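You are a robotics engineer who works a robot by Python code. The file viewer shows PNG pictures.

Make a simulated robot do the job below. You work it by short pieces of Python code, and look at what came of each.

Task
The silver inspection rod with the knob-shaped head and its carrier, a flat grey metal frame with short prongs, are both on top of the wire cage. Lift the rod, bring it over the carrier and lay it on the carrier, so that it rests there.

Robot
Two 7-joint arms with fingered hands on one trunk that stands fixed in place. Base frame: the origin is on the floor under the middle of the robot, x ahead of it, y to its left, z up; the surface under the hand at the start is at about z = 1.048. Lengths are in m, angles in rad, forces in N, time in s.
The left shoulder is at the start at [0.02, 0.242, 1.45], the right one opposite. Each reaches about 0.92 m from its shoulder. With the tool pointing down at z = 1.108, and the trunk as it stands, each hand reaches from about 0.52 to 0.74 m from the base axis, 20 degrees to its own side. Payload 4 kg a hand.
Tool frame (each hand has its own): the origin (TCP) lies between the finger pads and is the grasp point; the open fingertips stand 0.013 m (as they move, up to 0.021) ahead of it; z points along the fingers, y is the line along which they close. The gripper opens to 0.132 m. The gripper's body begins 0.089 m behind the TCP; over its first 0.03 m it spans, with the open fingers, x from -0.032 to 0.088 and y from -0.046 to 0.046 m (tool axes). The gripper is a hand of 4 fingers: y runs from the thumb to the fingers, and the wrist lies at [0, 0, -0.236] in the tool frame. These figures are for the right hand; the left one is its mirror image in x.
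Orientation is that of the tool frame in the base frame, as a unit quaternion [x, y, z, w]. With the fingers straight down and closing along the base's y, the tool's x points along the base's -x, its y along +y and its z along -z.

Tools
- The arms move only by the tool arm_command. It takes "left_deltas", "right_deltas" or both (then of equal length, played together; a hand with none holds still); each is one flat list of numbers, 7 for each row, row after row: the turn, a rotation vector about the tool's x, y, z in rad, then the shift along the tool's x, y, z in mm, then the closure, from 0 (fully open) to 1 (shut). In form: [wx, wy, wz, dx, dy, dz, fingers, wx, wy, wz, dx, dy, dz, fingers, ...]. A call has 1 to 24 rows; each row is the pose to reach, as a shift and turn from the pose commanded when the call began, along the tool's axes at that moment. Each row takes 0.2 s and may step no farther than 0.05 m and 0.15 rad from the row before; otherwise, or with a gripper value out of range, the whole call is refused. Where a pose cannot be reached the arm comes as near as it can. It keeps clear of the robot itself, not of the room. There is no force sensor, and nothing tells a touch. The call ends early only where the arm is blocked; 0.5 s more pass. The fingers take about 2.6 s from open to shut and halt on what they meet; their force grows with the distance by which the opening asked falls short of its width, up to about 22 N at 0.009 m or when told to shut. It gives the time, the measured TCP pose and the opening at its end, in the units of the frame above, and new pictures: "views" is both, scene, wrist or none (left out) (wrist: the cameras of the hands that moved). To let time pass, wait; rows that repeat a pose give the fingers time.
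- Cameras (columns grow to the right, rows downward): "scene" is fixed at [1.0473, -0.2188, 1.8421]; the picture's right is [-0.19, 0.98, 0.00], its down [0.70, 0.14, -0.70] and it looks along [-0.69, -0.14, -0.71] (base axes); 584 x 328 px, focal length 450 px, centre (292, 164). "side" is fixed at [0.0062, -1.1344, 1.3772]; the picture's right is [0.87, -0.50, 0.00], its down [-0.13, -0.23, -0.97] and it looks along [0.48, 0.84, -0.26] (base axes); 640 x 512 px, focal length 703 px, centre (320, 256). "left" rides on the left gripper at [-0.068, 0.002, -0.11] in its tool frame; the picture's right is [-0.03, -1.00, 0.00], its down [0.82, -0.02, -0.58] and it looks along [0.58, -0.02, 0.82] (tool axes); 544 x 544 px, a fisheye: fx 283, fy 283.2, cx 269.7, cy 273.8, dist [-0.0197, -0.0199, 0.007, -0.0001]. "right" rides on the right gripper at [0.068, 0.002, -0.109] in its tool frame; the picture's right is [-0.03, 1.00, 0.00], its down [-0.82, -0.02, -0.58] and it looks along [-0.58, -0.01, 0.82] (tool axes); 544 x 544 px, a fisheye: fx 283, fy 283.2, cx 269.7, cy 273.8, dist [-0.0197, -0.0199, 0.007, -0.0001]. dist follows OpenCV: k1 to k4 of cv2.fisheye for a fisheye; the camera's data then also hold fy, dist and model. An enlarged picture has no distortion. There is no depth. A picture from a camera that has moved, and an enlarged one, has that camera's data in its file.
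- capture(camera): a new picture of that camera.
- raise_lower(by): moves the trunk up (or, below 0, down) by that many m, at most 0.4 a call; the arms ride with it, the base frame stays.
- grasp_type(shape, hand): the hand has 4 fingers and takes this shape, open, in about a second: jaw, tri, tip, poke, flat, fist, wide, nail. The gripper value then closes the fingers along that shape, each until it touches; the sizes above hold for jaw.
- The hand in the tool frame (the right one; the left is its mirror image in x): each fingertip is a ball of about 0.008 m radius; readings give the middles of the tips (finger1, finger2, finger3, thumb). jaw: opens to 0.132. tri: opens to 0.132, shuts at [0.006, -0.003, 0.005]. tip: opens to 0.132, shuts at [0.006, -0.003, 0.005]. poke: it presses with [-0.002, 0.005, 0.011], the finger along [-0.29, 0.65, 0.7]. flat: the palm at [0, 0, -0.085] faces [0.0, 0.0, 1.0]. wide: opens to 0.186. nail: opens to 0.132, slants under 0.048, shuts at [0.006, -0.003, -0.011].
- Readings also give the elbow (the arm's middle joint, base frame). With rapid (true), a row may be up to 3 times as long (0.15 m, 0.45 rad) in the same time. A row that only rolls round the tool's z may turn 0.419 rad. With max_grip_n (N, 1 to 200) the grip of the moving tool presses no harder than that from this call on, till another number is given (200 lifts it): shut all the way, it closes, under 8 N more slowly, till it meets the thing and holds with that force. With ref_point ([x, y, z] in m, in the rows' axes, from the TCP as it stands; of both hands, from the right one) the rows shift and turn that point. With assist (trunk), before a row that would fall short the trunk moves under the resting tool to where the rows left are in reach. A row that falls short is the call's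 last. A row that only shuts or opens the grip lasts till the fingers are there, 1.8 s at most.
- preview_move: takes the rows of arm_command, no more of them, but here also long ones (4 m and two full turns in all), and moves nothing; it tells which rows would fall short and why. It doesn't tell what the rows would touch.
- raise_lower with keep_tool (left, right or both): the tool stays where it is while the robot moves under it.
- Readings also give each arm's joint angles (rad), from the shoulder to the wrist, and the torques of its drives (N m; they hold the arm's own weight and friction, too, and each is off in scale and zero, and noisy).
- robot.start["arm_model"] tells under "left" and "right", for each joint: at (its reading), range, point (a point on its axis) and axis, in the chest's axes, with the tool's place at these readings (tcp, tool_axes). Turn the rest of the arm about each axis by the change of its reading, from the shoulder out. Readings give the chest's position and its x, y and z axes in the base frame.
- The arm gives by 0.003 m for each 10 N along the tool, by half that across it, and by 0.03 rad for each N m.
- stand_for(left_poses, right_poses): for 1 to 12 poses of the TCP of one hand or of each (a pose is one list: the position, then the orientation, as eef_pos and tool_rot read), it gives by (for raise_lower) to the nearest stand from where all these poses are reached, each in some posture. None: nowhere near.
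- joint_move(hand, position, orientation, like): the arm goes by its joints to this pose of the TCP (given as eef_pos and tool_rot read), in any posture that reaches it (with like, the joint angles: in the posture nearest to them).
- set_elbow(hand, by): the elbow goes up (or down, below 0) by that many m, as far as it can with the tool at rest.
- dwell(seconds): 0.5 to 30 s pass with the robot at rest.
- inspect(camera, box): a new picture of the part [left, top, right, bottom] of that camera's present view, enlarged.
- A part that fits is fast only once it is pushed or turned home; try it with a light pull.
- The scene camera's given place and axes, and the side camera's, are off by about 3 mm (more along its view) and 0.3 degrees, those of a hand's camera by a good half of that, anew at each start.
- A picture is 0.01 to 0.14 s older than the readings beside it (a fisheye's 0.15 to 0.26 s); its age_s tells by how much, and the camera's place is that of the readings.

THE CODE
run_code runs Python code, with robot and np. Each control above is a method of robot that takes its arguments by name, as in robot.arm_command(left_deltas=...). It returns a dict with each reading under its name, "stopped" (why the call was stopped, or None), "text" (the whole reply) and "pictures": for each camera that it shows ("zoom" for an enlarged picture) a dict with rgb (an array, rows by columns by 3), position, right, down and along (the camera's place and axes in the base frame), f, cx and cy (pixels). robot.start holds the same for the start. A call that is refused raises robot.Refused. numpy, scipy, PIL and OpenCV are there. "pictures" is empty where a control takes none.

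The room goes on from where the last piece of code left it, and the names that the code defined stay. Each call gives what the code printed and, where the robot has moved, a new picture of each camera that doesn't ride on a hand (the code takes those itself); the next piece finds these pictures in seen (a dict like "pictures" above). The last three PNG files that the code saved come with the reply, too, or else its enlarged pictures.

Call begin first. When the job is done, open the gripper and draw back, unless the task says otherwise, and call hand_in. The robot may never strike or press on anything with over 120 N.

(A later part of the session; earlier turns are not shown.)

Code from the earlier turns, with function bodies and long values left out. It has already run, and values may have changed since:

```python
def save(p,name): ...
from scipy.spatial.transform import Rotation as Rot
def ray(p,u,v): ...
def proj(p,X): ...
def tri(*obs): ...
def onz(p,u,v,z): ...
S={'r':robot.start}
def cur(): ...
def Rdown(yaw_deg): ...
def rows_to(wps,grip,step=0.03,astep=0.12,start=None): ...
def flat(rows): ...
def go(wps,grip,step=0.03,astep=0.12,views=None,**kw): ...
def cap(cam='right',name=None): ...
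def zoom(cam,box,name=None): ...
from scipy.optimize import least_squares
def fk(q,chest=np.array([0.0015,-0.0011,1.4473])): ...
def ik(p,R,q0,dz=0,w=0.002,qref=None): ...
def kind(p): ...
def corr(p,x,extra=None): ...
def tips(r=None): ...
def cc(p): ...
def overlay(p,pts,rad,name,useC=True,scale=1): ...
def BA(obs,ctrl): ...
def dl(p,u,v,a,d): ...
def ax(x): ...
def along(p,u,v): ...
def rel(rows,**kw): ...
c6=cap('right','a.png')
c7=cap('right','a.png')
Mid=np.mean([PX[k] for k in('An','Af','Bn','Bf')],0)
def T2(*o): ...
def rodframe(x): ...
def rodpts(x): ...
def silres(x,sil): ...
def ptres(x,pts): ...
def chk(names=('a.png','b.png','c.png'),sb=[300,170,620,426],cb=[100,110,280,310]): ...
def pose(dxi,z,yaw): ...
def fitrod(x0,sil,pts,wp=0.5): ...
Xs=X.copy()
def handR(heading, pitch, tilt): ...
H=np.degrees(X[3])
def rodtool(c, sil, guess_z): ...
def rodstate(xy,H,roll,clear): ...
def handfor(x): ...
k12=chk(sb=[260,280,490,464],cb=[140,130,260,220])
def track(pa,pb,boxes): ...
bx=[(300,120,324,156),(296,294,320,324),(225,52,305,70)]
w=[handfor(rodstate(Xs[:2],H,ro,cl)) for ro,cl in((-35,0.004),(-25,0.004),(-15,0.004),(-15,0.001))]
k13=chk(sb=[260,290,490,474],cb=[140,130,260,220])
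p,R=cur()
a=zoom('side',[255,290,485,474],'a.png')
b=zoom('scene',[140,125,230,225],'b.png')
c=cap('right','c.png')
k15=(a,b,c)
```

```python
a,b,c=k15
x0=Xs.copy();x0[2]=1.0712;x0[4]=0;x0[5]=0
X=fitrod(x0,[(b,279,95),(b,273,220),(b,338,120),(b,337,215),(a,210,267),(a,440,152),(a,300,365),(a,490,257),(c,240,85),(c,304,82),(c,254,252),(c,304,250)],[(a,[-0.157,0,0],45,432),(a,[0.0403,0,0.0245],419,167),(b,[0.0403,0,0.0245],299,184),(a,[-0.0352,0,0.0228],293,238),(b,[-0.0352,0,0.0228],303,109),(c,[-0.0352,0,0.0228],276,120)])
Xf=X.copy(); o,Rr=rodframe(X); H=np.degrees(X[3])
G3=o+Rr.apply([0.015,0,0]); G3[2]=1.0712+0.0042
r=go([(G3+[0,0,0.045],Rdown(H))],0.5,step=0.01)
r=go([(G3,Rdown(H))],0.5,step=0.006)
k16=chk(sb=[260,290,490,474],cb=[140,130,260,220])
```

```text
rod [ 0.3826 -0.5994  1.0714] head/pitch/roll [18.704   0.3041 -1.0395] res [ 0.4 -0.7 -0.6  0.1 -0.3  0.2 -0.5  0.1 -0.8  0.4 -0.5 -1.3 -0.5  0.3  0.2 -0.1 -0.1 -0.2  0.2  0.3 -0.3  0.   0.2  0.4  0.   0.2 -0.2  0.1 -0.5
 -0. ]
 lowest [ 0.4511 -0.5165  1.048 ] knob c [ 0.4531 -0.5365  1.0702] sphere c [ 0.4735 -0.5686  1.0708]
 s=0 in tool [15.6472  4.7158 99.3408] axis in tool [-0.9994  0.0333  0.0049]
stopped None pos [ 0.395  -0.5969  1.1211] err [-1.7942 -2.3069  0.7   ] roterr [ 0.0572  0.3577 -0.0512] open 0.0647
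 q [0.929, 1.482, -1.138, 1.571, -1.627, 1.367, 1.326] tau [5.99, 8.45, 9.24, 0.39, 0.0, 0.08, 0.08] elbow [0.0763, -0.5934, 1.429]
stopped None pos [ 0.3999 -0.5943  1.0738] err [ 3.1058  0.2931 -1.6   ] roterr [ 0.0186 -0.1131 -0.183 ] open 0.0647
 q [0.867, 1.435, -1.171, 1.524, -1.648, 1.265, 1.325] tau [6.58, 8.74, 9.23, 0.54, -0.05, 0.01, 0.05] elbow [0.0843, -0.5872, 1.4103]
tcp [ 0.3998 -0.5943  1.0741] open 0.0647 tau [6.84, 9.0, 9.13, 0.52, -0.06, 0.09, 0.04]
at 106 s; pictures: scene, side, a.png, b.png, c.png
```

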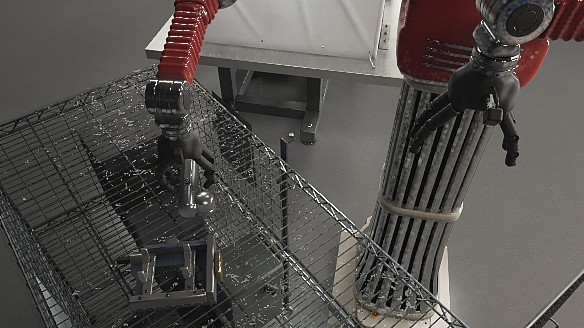

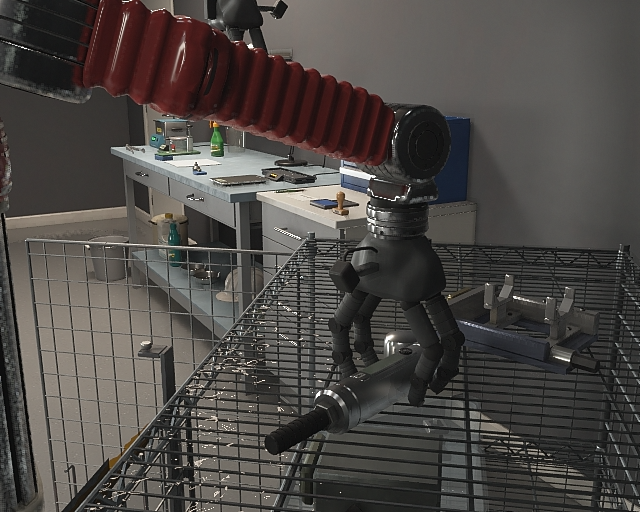

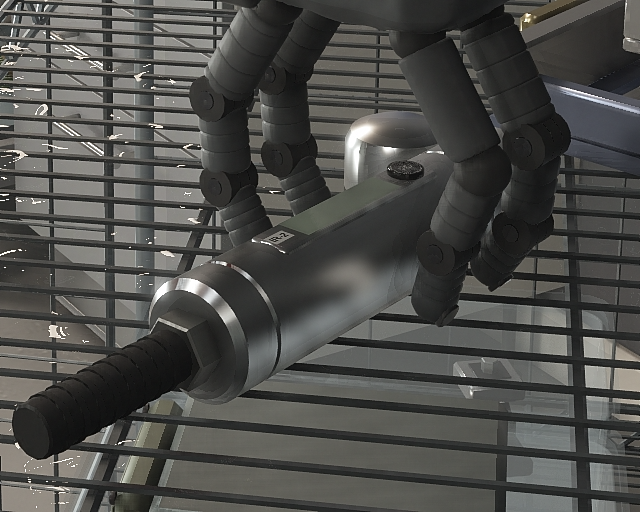

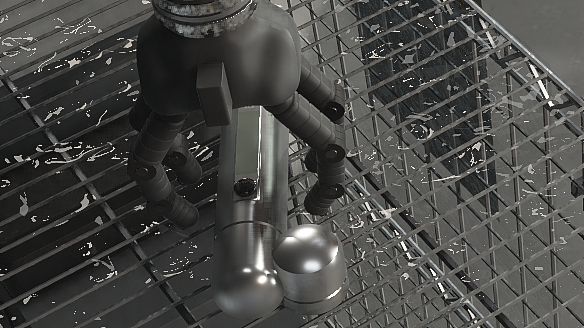

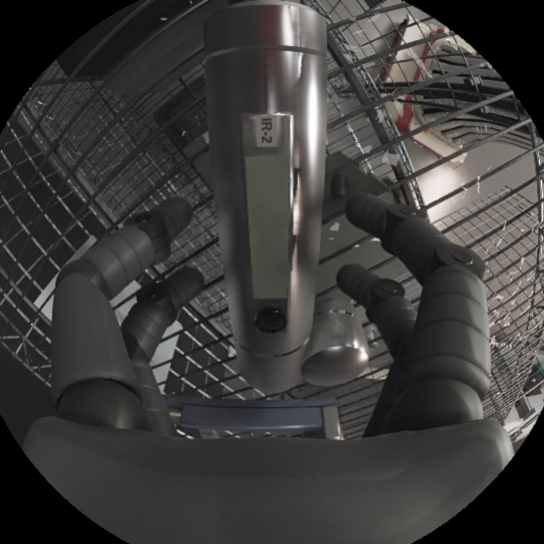

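```python
def intool(c,sil,pts,roll0=0):
    # tool pose from the picture's camera data
    B=np.array([c['right'],c['down'],c['along']]).T
    Rt=Rot.from_matrix(B@CAMB.T); p=np.array(c['position'])-Rt.apply(CAMP)
    def mk(y):
        o=p+Rt.apply(y[:3]); R=Rt*Rot.from_quat([0,1,0,0])*Rot.from_euler('ZYX',y[3:]); return np.r_[o,R.as_euler('ZYX')]
    s=least_squares(lambda y:np.r_[silres(mk(y),[(c,u,v) for u,v in sil]),ptres(mk(y),[(c,L,u,v) for L,u,v in pts])],[0.015,0,0.004,0,0,roll0],x_scale=[.001]*3+[.01]*3)
    y=s.x; print('s at TCP %.1f  y %.1f  axis z %.1f'%(y[0]*1000,y[1]*1000,(y[2]+y[0]*y[4])*1000),'yaw/pitch/roll',np.degrees(y[3:]).round(1),'res',np.abs(s.fun).max().round(4)); return y
p,Rt=cur(); c=k16[2]; CAMB=Rt.inv().as_matrix()@np.array([c['right'],c['down'],c['along']]).T; CAMP=Rt.inv().apply(c['position']-p); print(CAMP,CAMB)
LB=[-0.0352,0,0.0228];DI=[0.0403,0,0.0245]
intool(k16[2],[(205,58),(327,56),(219,205),(323,205)],[(LB,266,131),(DI,271,320)])
intool(c6,[(203,80),(329,80),(215,205),(325,205)],[(LB,267,162),(DI,271,340)])
intool(c7,[(203,80),(329,80),(215,205),(325,205)],[(LB,267,162),(DI,270,340)])
intool(k12[2],[(205,68),(323,66),(218,205),(230,280)],[(LB,313,138),(DI,307,309)],-0.8)
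```

```text
[ 0.0695  0.0022 -0.1094] [[-0.0271 -0.8159 -0.5777]
 [ 0.9996 -0.0217 -0.0164]
 [ 0.0007 -0.5779  0.816 ]]
s at TCP 19.8  y 1.4  axis z 5.1 yaw/pitch/roll [0.2 0.4 2.1] res 0.0005
s at TCP 11.1  y 1.0  axis z 1.0 yaw/pitch/roll [-0.1  1.   1.2] res 0.0002
s at TCP 11.1  y 0.9  axis z 1.0 yaw/pitch/roll [-0.3  1.   1.4] res 0.0003
s at TCP 16.7  y 1.2  axis z 8.6 yaw/pitch/roll [  0.7   1.7 -40.4] res 0.0004
at 106 s; pictures: none, as the robot has not moved
```

```python
def avgtau(n=6):
    t=[]
    for i in range(n):
        S['r']=robot.dwell(seconds=0.5); t.append(S['r']['right_joint torques'])
    return np.mean(t,0)
rel([[0,0,0,3.0,0.5,-1.0,0.54],[0,0,0,3.0,0.5,-1.0,0.58]])
te=avgtau()
r=rel([[0,0,0,0,0,0,g] for g in (0.61,0.64,0.67,0.70,0.73,0.77,0.85)])
cg=cap('right')
r=rel([[0,0,0,0,0,-z,0.85] for z in (1.5,3,4.5,6,7)])
tl=avgtau(); print(te,tl,tl-te)
k17=chk(sb=[260,290,490,474],cb=[140,130,260,220]); print(S['r']['right_fingertips'])
bx=[(252,115,282,160),(255,305,288,338),(215,45,320,70)]
print(track(cg,k17[2],bx))
```

```text
stopped None pos [ 0.3978 -0.5939  1.075 ] open 0.0555 tau [6.47, 8.06, 9.36, 0.07, -0.05, 0.13, 0.02]
stopped None pos [ 0.398  -0.5942  1.0746] open 0.0407 tau [6.57, 8.02, 9.43, 0.17, 0.35, 0.12, 0.01]
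stopped None pos [ 0.3967 -0.593   1.0827] open 0.0407 tau [7.89, 9.36, 11.06, 0.5, 0.01, 0.14, 0.05]
[ 6.6417  8.5983  9.3417  0.2433 -0.045   0.1167  0.0467] [ 7.555   9.15   11.1133  0.2883 -0.0067  0.1     0.045 ] [ 0.9133  0.5517  1.7717  0.045   0.0383 -0.0167 -0.0017]
tcp [ 0.3966 -0.593   1.0826] open 0.0407 tau [7.41, 9.02, 11.22, 0.48, 0.02, 0.07, 0.07]
[[0.0184, 0.0261, 0.0038], [-0.0178, 0.0253, 0.0038], [-0.0177, -0.0273, 0.0056], [0.0192, -0.0271, 0.0039]]
[(1.25, 0.25, 0.97), (1.5, -0.75, 0.33), (0.75, 0.25, 0.99)]
at 117 s; pictures: scene, side, a.png, b.png, c.png
```

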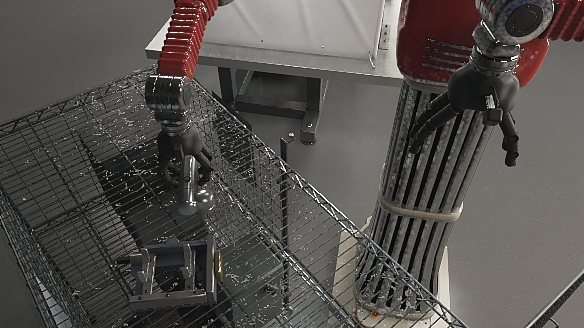

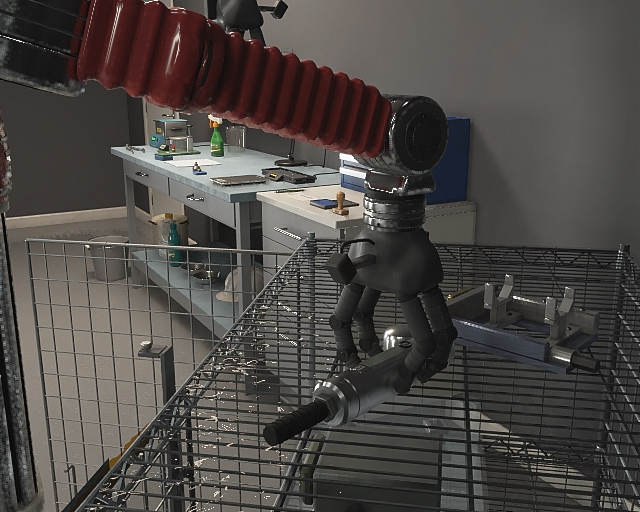

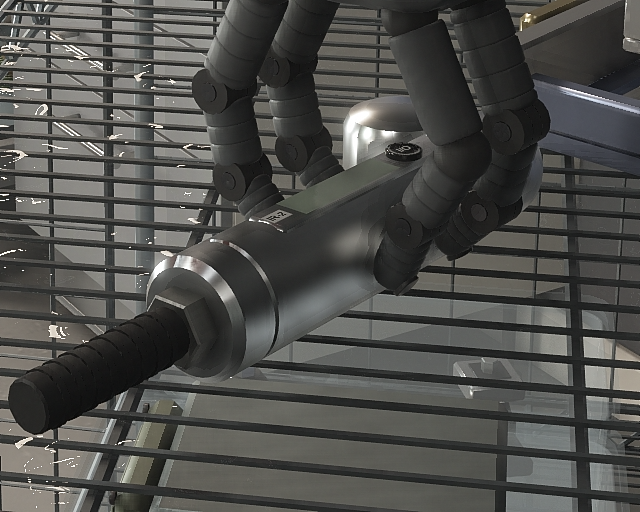

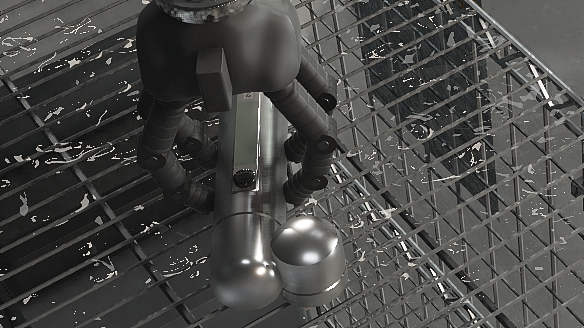

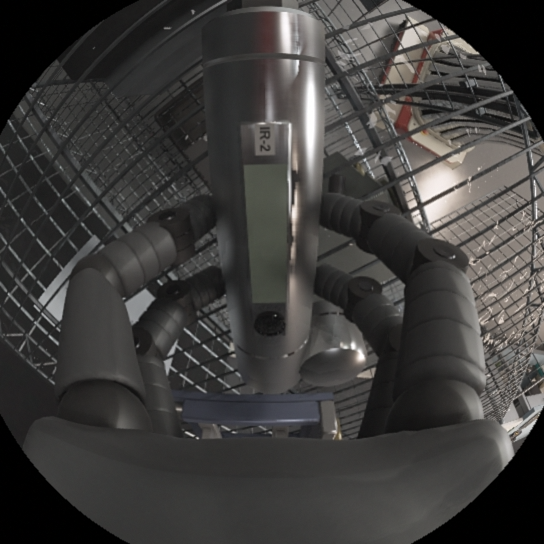

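```python
for yw,xy in ((47,(0.398,-0.598)),(76,(0.402,-0.604)),(104.5,(0.408,-0.61))):
    r=go([([xy[0],xy[1],1.083],Rdown(yw))],0.85,step=0.01,astep=0.05)
    c=cap('right'); print(track(k17[2],c,bx))
    if r['right_opening']<0.036: break
k18=chk(sb=[290,270,570,494],cb=[110,130,290,260])
```

```text
stopped None pos [ 0.3977 -0.5986  1.083 ] err [-0.3 -0.6  0. ] roterr [-0.2695 -0.2421  0.2267] open 0.0406
 q [0.862, 1.449, -1.15, 1.522, -1.634, 1.281, 0.82] tau [7.68, 9.61, 11.08, 0.55, 0.01, 0.05, 0.04] elbow [0.0868, -0.5903, 1.4148]
[(0.0, 0.25, 0.78), (2.5, -1.0, 0.83), (1.5, 0.0, 0.91)]
stopped None pos [ 0.4024 -0.6049  1.0816] err [ 0.4 -0.9 -1.4] roterr [-0.0508  0.2512  0.2199] open 0.0406
 q [0.86, 1.429, -1.136, 1.491, -1.646, 1.293, 0.297] tau [7.7, 8.91, 11.24, 0.19, -0.09, 0.16, 0.1] elbow [0.0899, -0.5899, 1.4107]
[(-0.25, 1.25, 0.7), (-0.5, -3.5, 0.78), (1.25, 0.0, 0.92)]
stopped None pos [ 0.4084 -0.6101  1.085 ] err [ 0.4 -0.1  2. ] roterr [-0.0906  0.0702 -0.2929] open 0.0406
 q [0.864, 1.415, -1.121, 1.457, -1.648, 1.309, -0.227] tau [8.4, 9.6, 11.24, 0.13, 0.12, 0.13, 0.02] elbow [0.0933, -0.5887, 1.4098]
[(-1.25, 2.0, 0.63), (2.25, -3.0, 0.8), (6.5, 0.75, 0.81)]
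tcp [ 0.4082 -0.6097  1.0847] open 0.0406 tau [7.62, 9.79, 11.11, 0.25, -0.02, 0.11, 0.03]
at 125 s; pictures: scene, side, a.png, b.png, c.png
```

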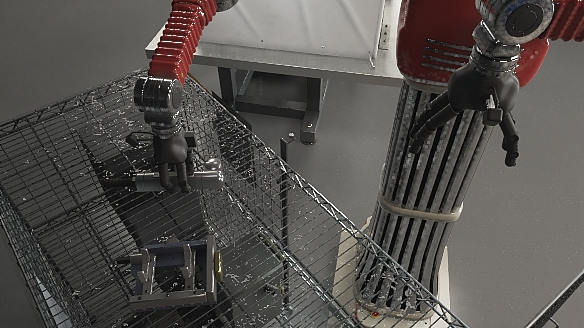

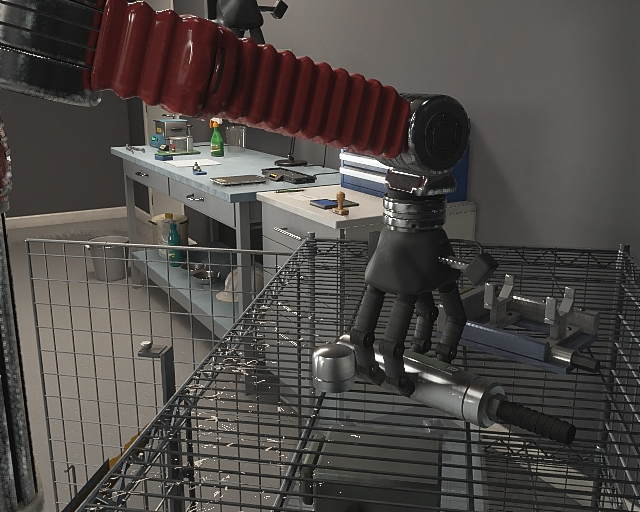

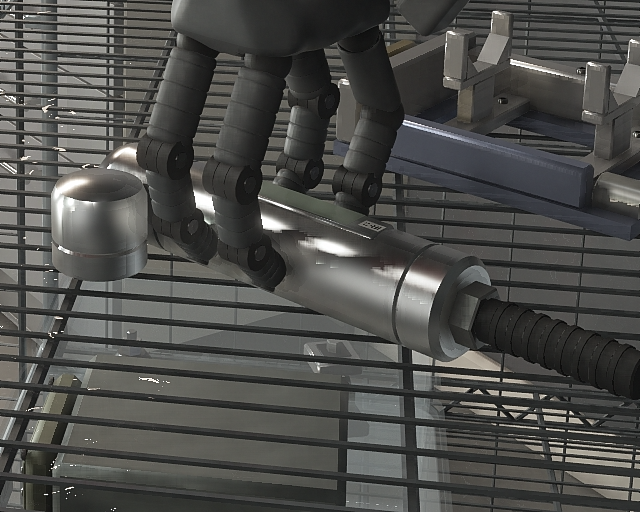

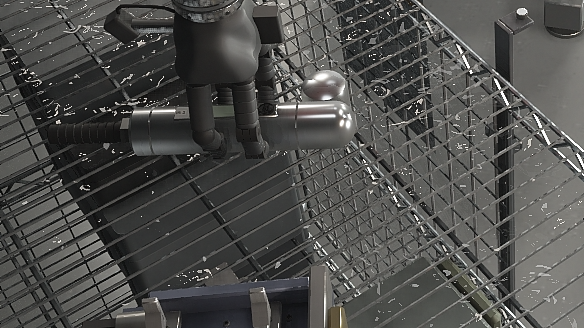

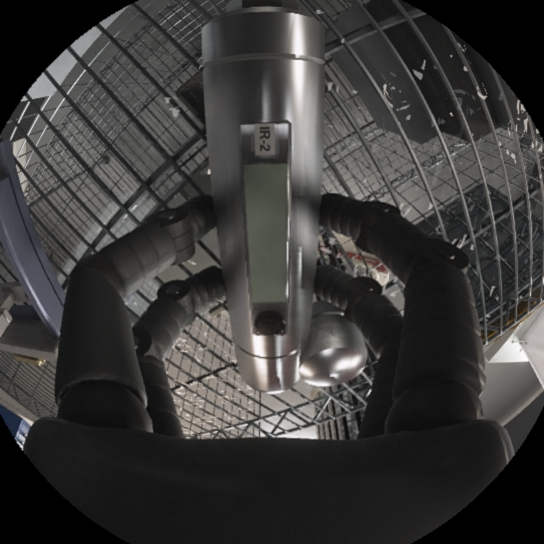

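```python
r=go([([0.408,-0.61,1.0742],Rdown(104.5))],0.85,step=0.002)
Ppark,Rpark=cur()
r=rel([[0,0,0,0,0,0,g] for g in (0.73,0.69,0.65,0.60,0.55,0.5)])
r=go([([0.408,-0.61,1.17],Rdown(104.5))],0.5,step=0.012)
r=go([([0.575,-0.566,1.165],Rdown(107.7))],0.7,step=0.02)
S['r']=robot.dwell(seconds=0.6);print(cur()[0])
n1=cap('right','a.png'); n1z=zoom('right',[110,70,330,290],'b.png'); n2=zoom('side',[425,255,610,403],'c.png')
```

```text
stopped None pos [ 0.407  -0.6105  1.0747] err [-1.  -0.5  0.5] roterr [-0.      0.     -0.2022] open 0.0406
 q [0.852, 1.405, -1.126, 1.443, -1.649, 1.29, -0.232] tau [6.82, 8.43, 9.63, 0.18, -0.04, 0.09, 0.08] elbow [0.0926, -0.5874, 1.403]
stopped None pos [ 0.4065 -0.6096  1.0739] open 0.0653 tau [7.1, 9.28, 9.49, 0.07, -0.05, 0.07, 0.03]
stopped None pos [ 0.4085 -0.6118  1.1703] err [ 0.5 -1.8  0.3] roterr [-0.0292 -0.4121 -0.0415] open 0.0656
 q [0.963, 1.468, -1.023, 1.508, -1.62, 1.511, -0.229] tau [7.0, 7.75, 9.87, -0.06, -0.03, 0.17, 0.04] elbow [0.0803, -0.5894, 1.4302]
stopped None pos [ 0.5748 -0.5659  1.1669] err [-0.2  0.1  1.9] roterr [0.2278 0.1175 0.2015] open 0.0384
 q [1.244, 0.909, -1.04, 0.88, -1.895, 1.641, -0.401] tau [12.27, 3.52, 7.04, 1.96, -0.03, 0.0, 0.07] elbow [0.2503, -0.5029, 1.3927]
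[ 0.5749 -0.5657  1.167 ]
at 134 s; pictures: scene, side, a.png, b.png, c.png
```

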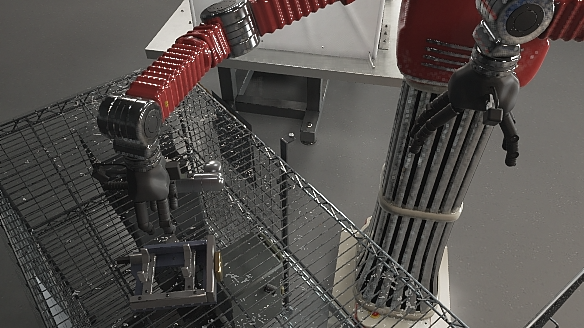

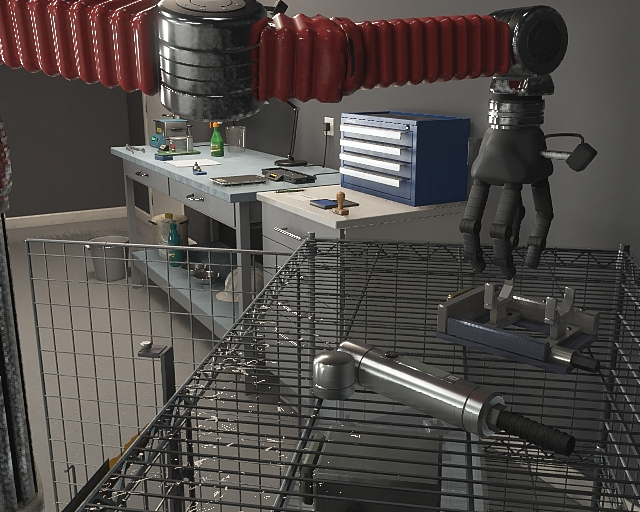

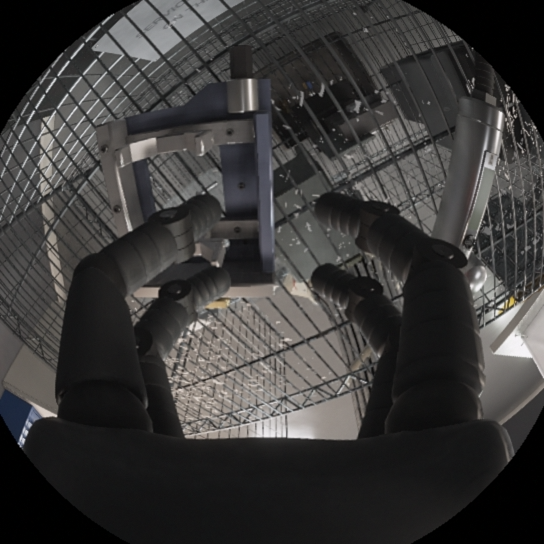

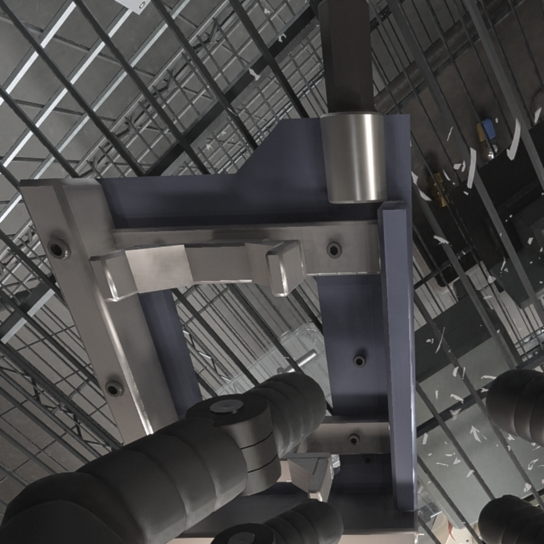

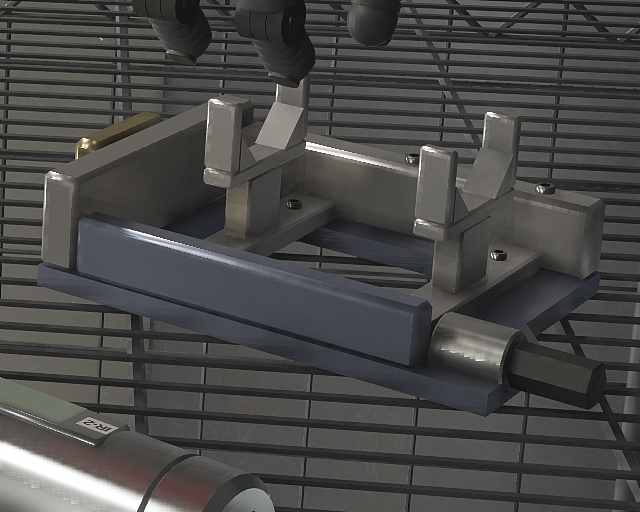

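```python
e1=T2((n1z,395,209),(n2,420,300)); e2=T2((n1z,406,506),(n2,88,214)); print(e1,e2)
print(onz(cc(n1z),385,209,e1[0][2]),onz(cc(n1z),405,209,e1[0][2]))
An2=T2((n1z,278,271),(n2,438,149));Af2=T2((n1z,105,277),(n2,502,116));print(An2,Af2)
d=e2[0]-e1[0];hc=np.arctan2(d[1],d[0]);print(np.degrees(hc))
ea=np.array([np.cos(hc),np.sin(hc),0]);el_=np.array([ea[1],-ea[0],0])
mid2=(An2[0]+Af2[0])/2+0.04*ea; print(mid2,'rail lateral',(e1[0]-mid2)@el_,(e2[0]-mid2)@el_)
for p,y in [([0.579,-0.565,1.078],107.7)]:
    q,e,el=ik(np.array(p),Rdown(y),np.array(S['r']['right_joint angles']),0,w=0.001);print(q.round(2),e)
```

```text
(array([ 0.5946, -0.6166,  1.0811]), [0.6, 0.6]) (array([ 0.5565, -0.4978,  1.0795]), [1.2, 1.2])
[ 0.5983 -0.6161  1.0811] [ 0.5917 -0.618   1.0811]
(array([ 0.6223, -0.5946,  1.1217]), [0.8, 0.8]) (array([ 0.6704, -0.5791,  1.1215]), [0.7, 0.7])
107.79356581356677
[ 0.6341 -0.5488  1.1216] rail lateral -0.05836645348074201 -0.05836645348074201
[ 1.14  0.82 -1.06  0.72 -1.9   1.48 -0.47] 2.9619356298563083e-06
at 134 s; pictures: none, as the robot has not moved
```

```python
Gc=mid2-0.0584*el_; Gc[2]=1.078; Yc=np.degrees(hc)
r=go([([Gc[0],Gc[1],1.135],Rdown(Yc))],0.78,step=0.008)
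S['r']=robot.dwell(seconds=0.5)
r=go([([Gc[0],Gc[1],1.105],Rdown(Yc))],0.78,step=0.006)
k19=chk(sb=[415,225,625,393],cb=[110,200,240,315]); 
print([(round((t-mid2)@ea,4),round((t-mid2)@el_,4)) for t in tips()])
```

```text
stopped None pos [ 0.5788 -0.5654  1.1334] err [ 0.2955  1.2061 -1.6   ] roterr [-0.      0.     -0.1854] open 0.03
 q [1.208, 0.874, -1.051, 0.81, -1.899, 1.574, -0.44] tau [12.42, 4.06, 6.46, 1.77, 0.01, 0.05, 0.06] elbow [0.2569, -0.4957, 1.3805]
stopped None pos [ 0.5787 -0.5674  1.1033] err [ 0.1955 -0.7939 -1.7   ] roterr [-0.      0.      0.3875] open 0.03
 q [1.173, 0.848, -1.056, 0.759, -1.899, 1.52, -0.456] tau [12.94, 4.11, 6.06, 2.04, -0.09, 0.02, 0.06] elbow [0.2615, -0.4867, 1.3668]
tcp [ 0.579  -0.5672  1.1036] open 0.03 tau [12.66, 4.72, 6.03, 1.87, -0.1, 0.11, 0.05]
[(np.float64(-0.0191), np.float64(-0.0801)), (np.float64(0.0174), np.float64(-0.0795)), (np.float64(0.017), np.float64(-0.036)), (np.float64(-0.0195), np.float64(-0.0362))]
at 138 s; pictures: scene, side, a.png, b.png, c.png
```

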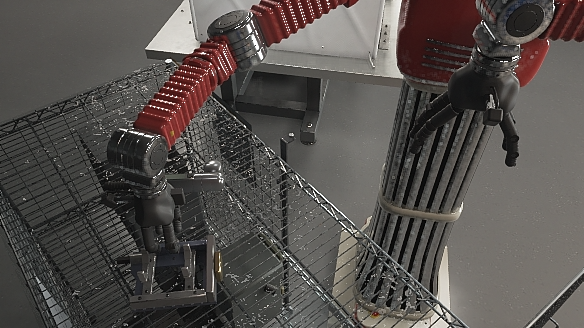

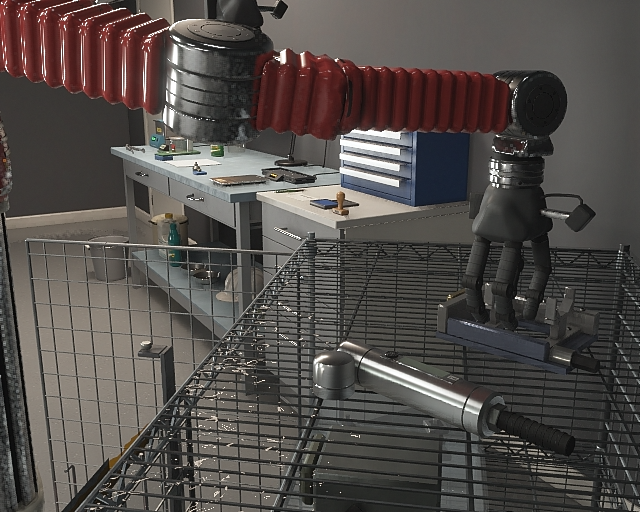

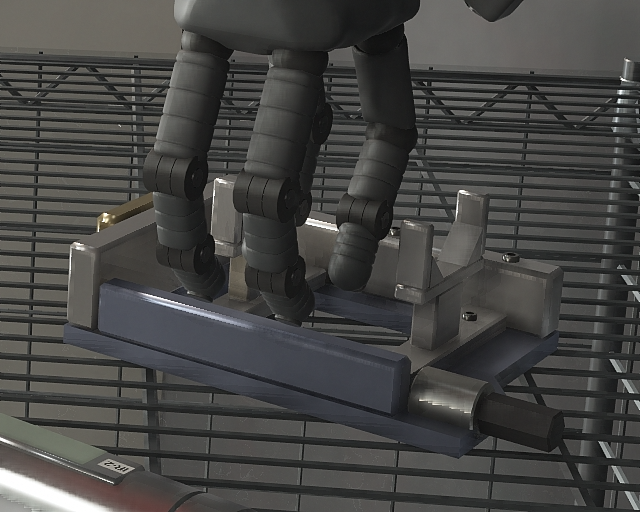

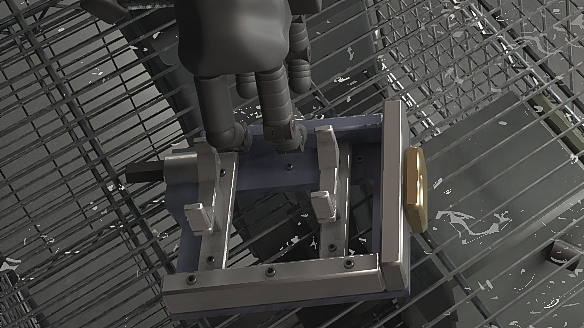

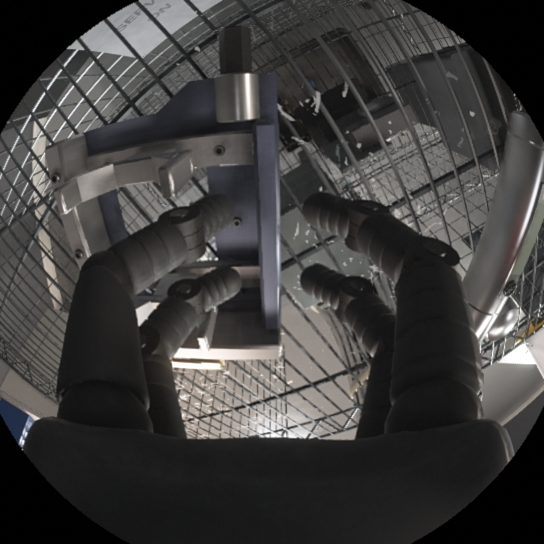

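```python
Gc2=Gc+0.0015*ea
r=go([([Gc2[0],Gc2[1],1.098],Rdown(Yc)),([Gc2[0],Gc2[1],1.078],Rdown(Yc))],0.78,step=0.004)
r=rel([[0,0,0,0,0,0,g] for g in (0.82,0.86,0.90,0.94,1.0)],max_grip_n=12)
k20=chk(sb=[415,225,625,393],cb=[110,200,240,315]); print(S['r']['right_fingertips'])
```

```text
stopped None pos [ 0.578  -0.5661  1.0779] err [-0.0461 -0.9221 -0.1   ] roterr [-0.0926  0.0675 -0.1854] open 0.03
 q [1.141, 0.826, -1.059, 0.717, -1.897, 1.473, -0.482] tau [12.65, 4.39, 6.01, 1.57, 0.06, 0.13, 0.04] elbow [0.2609, -0.4826, 1.3577]
stopped None pos [ 0.5778 -0.5661  1.0777] open 0.014 tau [13.33, 4.56, 6.46, 1.75, 0.09, 0.19, 0.05]
tcp [ 0.5777 -0.566   1.0777] open 0.014 tau [13.55, 3.91, 6.44, 1.92, 0.24, 0.12, 0.02]
[[0.0181, 0.01, 0.0034], [-0.0182, 0.0103, 0.0045], [-0.018, -0.0124, 0.0034], [0.0191, -0.0125, 0.0039]]
at 143 s; pictures: scene, side, a.png, b.png, c.png
```

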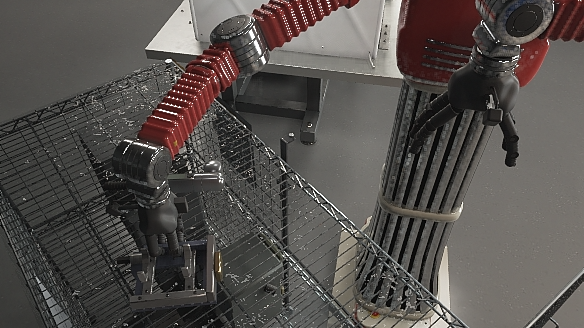

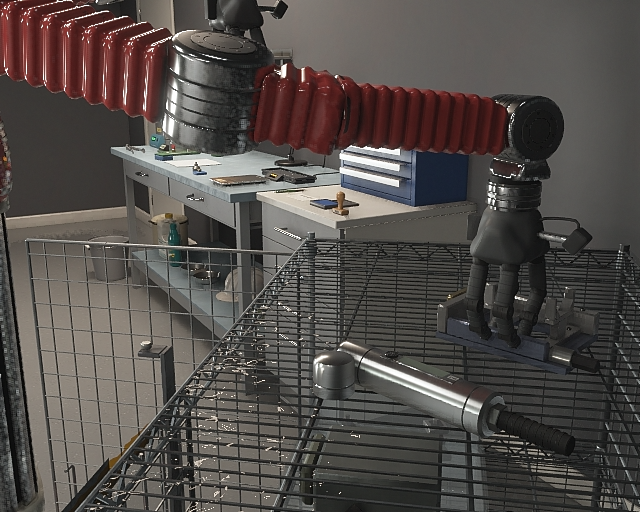

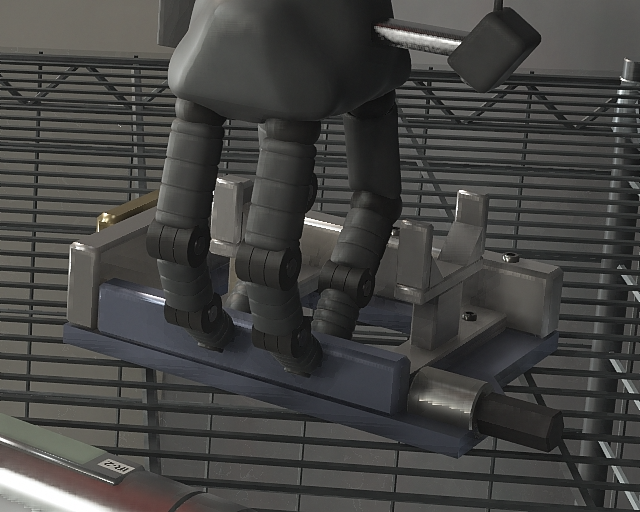

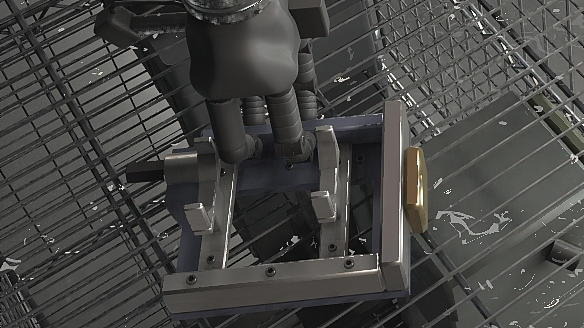

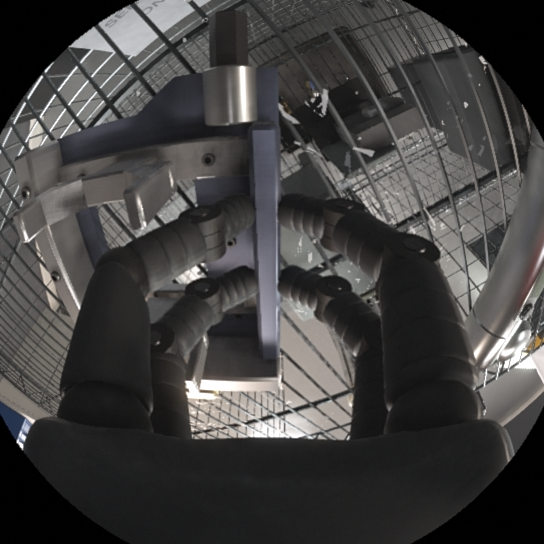

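```python
p,R=cur()
dR=Rot.from_euler('z',104.55-Yc,degrees=True)
tgt=Mid+dR.apply(p-mid2); tgt[2]=p[2]+0.0005
print(tgt)
r=go([(tgt,dR*R)],1,step=0.003)
k21=chk(sb=[415,225,625,393],cb=[110,200,240,315])
```

```text
[ 0.5474 -0.5783  1.0782]
stopped None pos [ 0.547  -0.5785  1.0785] err [-0.38   -0.1906  0.3   ] roterr [-0.2495  0.052  -0.2184] open 0.0135
 q [1.07, 0.948, -1.042, 0.904, -1.864, 1.48, -0.37] tau [12.6, 5.85, 8.14, 1.44, -0.06, 0.11, 0.08] elbow [0.228, -0.512, 1.3541]
tcp [ 0.5471 -0.5789  1.0782] open 0.0135 tau [12.8, 5.8, 7.65, 1.83, -0.15, 0.04, 0.03]
at 146 s; pictures: scene, side, a.png, b.png, c.png
```

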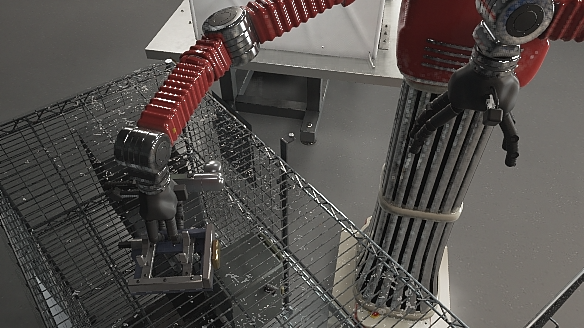

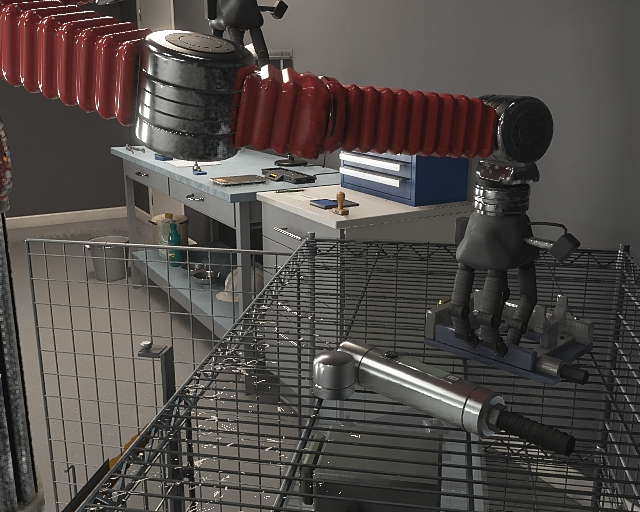

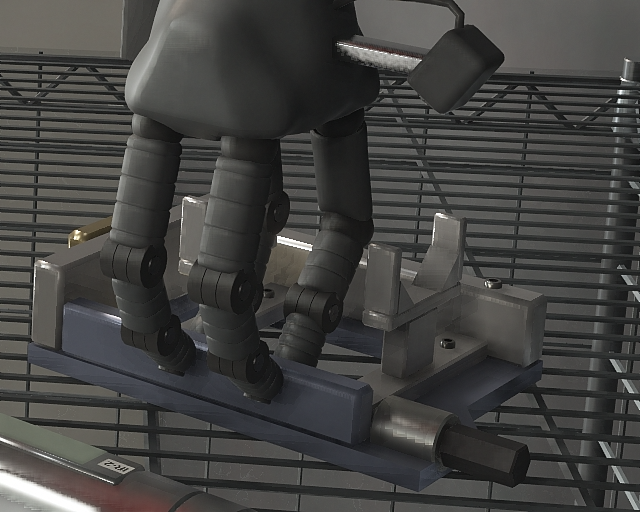

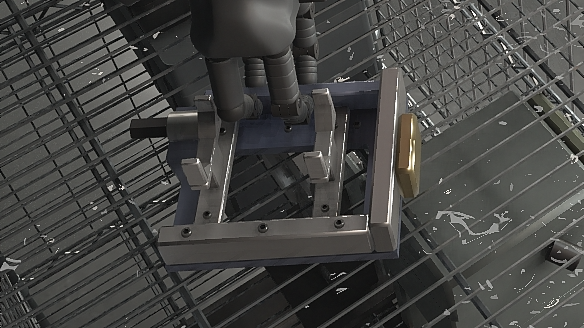

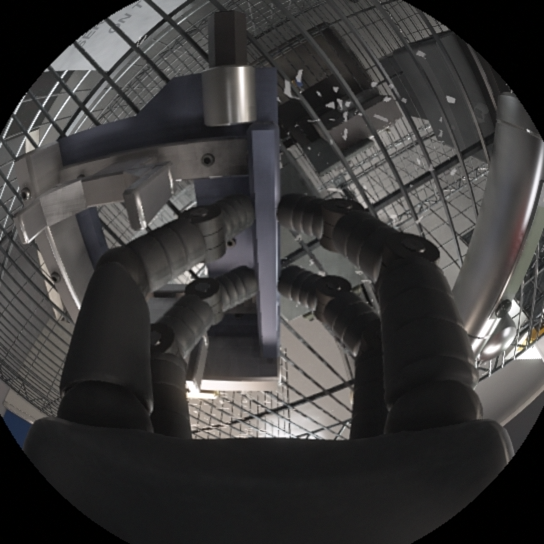

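```python
r=rel([[0,0,0,0,0,0,g] for g in (0.92,0.87,0.82,0.78)],max_grip_n=200)
p,R=cur()
r=go([([p[0],p[1],1.10],R),([p[0],p[1],1.165],R)],0.78,step=0.006)
r=go([([Mid[0],Mid[1],1.165],Rdown(104.55))],0.45,step=0.012)
S['r']=robot.dwell(seconds=0.8);print(cur()[0])
n3=cap('right'); n3z=zoom('right',[170,110,370,310],'a.png'); n4=zoom('side',[465,270,580,362],'b.png'); n5=zoom('scene',[110,210,230,310],'c.png')
```

```text
stopped None pos [ 0.5466 -0.5784  1.0797] open 0.0281 tau [11.49, 5.52, 7.07, 1.36, -0.07, 0.08, 0.04]
stopped None pos [ 0.5476 -0.5778  1.1655] err [1.  0.6 0.5] roterr [ 0.1816 -0.1404  0.2513] open 0.0293
 q [1.192, 1.002, -1.026, 0.998, -1.861, 1.646, -0.326] tau [11.32, 4.35, 7.7, 1.69, 0.07, 0.14, 0.07] elbow [0.225, -0.5257, 1.3911]
stopped None pos [ 0.6054 -0.5627  1.1638] err [ 0.7241  1.5885 -1.2   ] roterr [-0.1607 -0.0205 -0.1522] open 0.0718
 q [1.335, 0.752, -1.073, 0.585, -1.946, 1.609, -0.475] tau [13.54, 3.04, 4.97, 1.82, 0.05, 0.16, 0.06] elbow [0.2955, -0.4613, 1.4014]
[ 0.6049 -0.5629  1.1635]
at 155 s; pictures: scene, side, a.png, b.png, c.png
```

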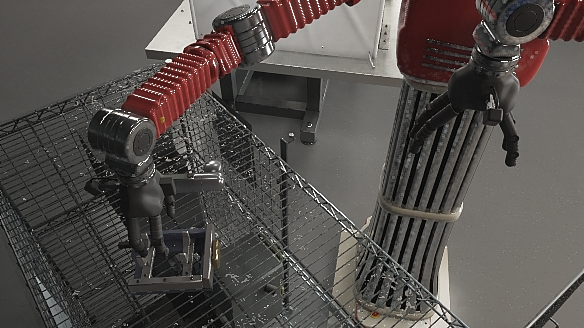

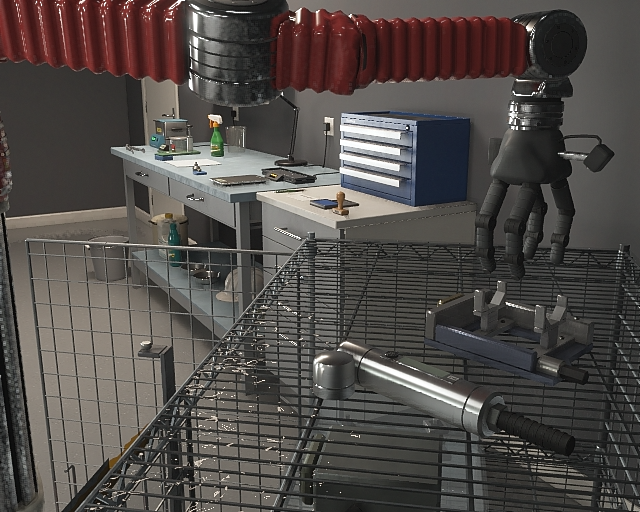

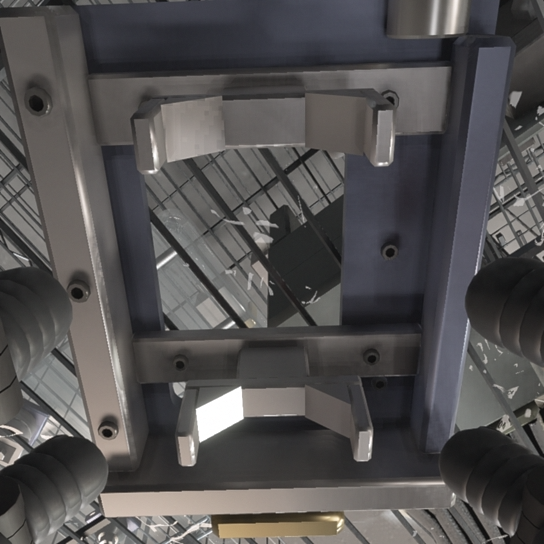

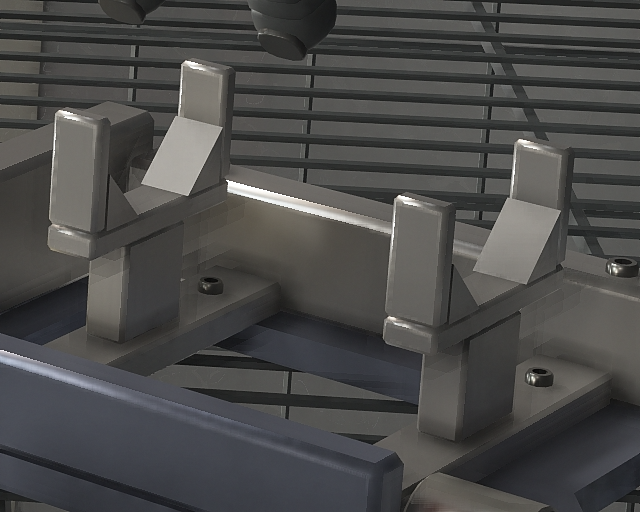

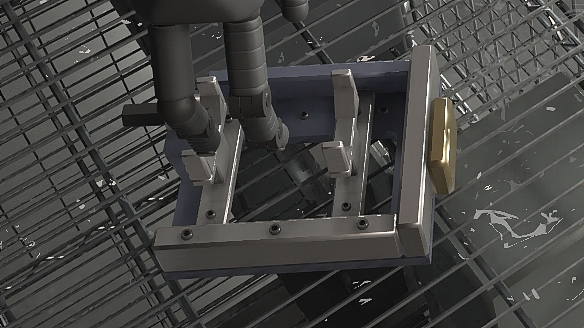

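```python
Q={'An':T2((n3z,384,137),(n4,422,199),(n5,206,79)),'Af':T2((n3z,147,143),(n4,542,144)),'Bn':T2((n3z,365,445),(n4,80,113),(n5,341,72)),'Bf':T2((n3z,186,450),(n4,207,65),(n5,332,144))}
for k in Q: print(k,Q[k],onz(cc(n3z),*{'An':(384,137),'Af':(147,143),'Bn':(365,445),'Bf':(186,450)}[k],1.1212))
Mid3=np.mean([Q[k][0] for k in Q],0); d=Q['Bn'][0]+Q['Bf'][0]-Q['An'][0]-Q['Af'][0]; Y3=np.degrees(np.arctan2(d[1],d[0])); print(Mid3,Mid3-Mid,Y3)
r=go([([0.4065,-0.6098,1.165],Rdown(104.5))],0.5,step=0.02)
r=go([([0.4065,-0.6098,1.115],Rdown(104.5))],0.5,step=0.01)
k22=chk(sb=[290,270,590,510],cb=[90,130,250,220])
```

```text
An (array([ 0.5911, -0.607 ,  1.1214]), [0.7, 0.3, 0.4]) [ 0.5917 -0.6073  1.1212]
Af (array([ 0.64  , -0.5942,  1.1214]), [0.5, 0.5]) [ 0.6403 -0.5946  1.1212]
Bn (array([ 0.5702, -0.5303,  1.1213]), [0.6, 0.5, 0.1]) [ 0.5706 -0.5308  1.1212]
Bf (array([ 0.6193, -0.5172,  1.1213]), [0.5, 0.2, 0.3]) [ 0.6197 -0.5175  1.1212]
[ 0.6052 -0.5622  1.1213] [0.0005 0.0021 0.0002] 105.1436567657923
stopped None pos [ 0.4032 -0.6104  1.1675] err [-3.3 -0.6  2.5] roterr [-0.1607 -0.0204 -0.2022] open 0.0654
 q [0.929, 1.477, -1.0, 1.529, -1.627, 1.501, -0.218] tau [7.02, 7.68, 9.81, 0.23, -0.06, 0.16, 0.03] elbow [0.0787, -0.5913, 1.4315]
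stopped None pos [ 0.4087 -0.61    1.1136] err [ 2.2 -0.2 -1.4] roterr [0.231  0.1111 0.2801] open 0.0654
 q [0.852, 1.435, -1.04, 1.482, -1.644, 1.377, -0.22] tau [7.21, 8.9, 9.69, 0.2, -0.01, 0.16, 0.03] elbow [0.0866, -0.5872, 1.4176]
tcp [ 0.4088 -0.61    1.1137] open 0.0654 tau [6.8, 9.08, 9.31, 0.12, -0.06, 0.11, -0.01]
at 160 s; pictures: scene, side, a.png, b.png, c.png
```

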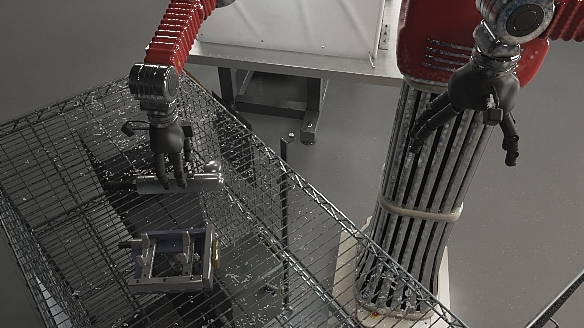

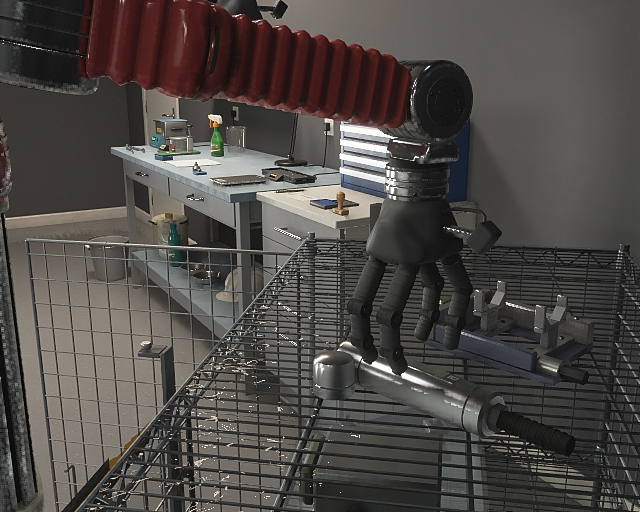

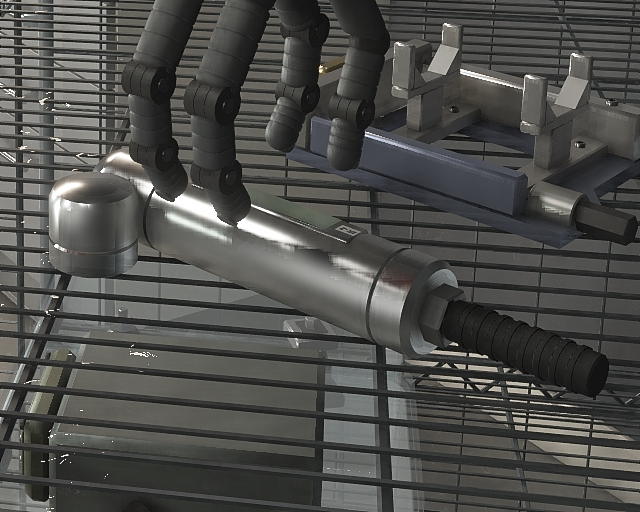

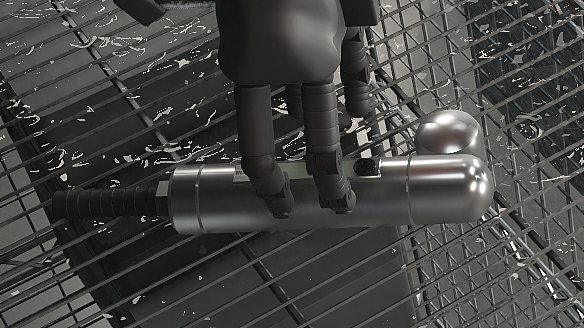

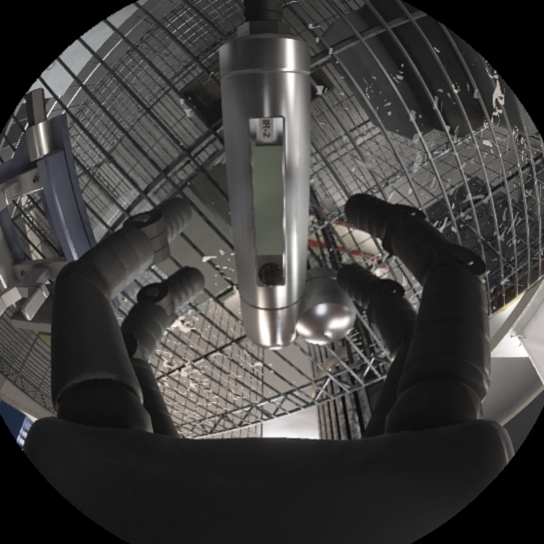

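```python
a,b,c=k22
x0=np.array([0.411,-0.625,1.0712,np.radians(104.5),0,0])
X=fitrod(x0,[(b,200,164),(b,200,234),(b,410,155),(b,410,225),(a,400,246),(a,370,340),(a,180,256),(c,220,76),(c,311,74),(c,240,295),(c,304,295)],[(a,[-0.157,0,0],598,376),(b,[0.0403,0,0.0245],365,167),(a,[-0.0352,0,0.0228],347,230),(c,[-0.0352,0,0.0228],266,129),(c,DI,271,274)])
o,Rr=rodframe(X); H=np.degrees(X[3]); G4=o+Rr.apply([0.0145,0,0]); G4[2]=1.0752; print(G4,H)
r=go([(G4,Rdown(H))],0.54,step=0.005)
k23=chk(sb=[290,270,590,510],cb=[90,130,250,220])
```

```text
rod [ 0.4123 -0.6258  1.072 ] head/pitch/roll [104.2903  -0.2871   0.2676] res [-0.1  0.6  0.1  0.6 -0.4 -0.5 -1.4 -0.1  0.5 -1.1  0.   0.2 -0.7 -0.5 -0.4 -0.3  0.5  0.   0.   0.1  0.1  0.2  0.   0.1  0.8  0.5]
 lowest [ 0.4319 -0.7032  1.0498] knob c [ 0.355  -0.5506  1.0726] sphere c [ 0.3886 -0.5327  1.0725]
 s=0 in tool [16.075   0.6478 41.7121] axis in tool [-1.      0.0012 -0.0069]
[ 0.4087 -0.6117  1.0752] 104.29026308183788
stopped None pos [ 0.4095 -0.61    1.0745] err [ 0.7754  1.7271 -0.7   ] roterr [ 0.2311  0.1106 -0.0904] open 0.0602
 q [0.803, 1.396, -1.065, 1.435, -1.66, 1.3, -0.23] tau [6.78, 9.33, 9.1, 0.19, -0.11, 0.01, 0.04] elbow [0.0916, -0.5856, 1.3992]
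tcp [ 0.4094 -0.6101  1.0746] open 0.0602 tau [7.09, 9.52, 9.3, 0.26, -0.04, 0.08, 0.06]
at 163 s; pictures: scene, side, a.png, b.png, c.png
```

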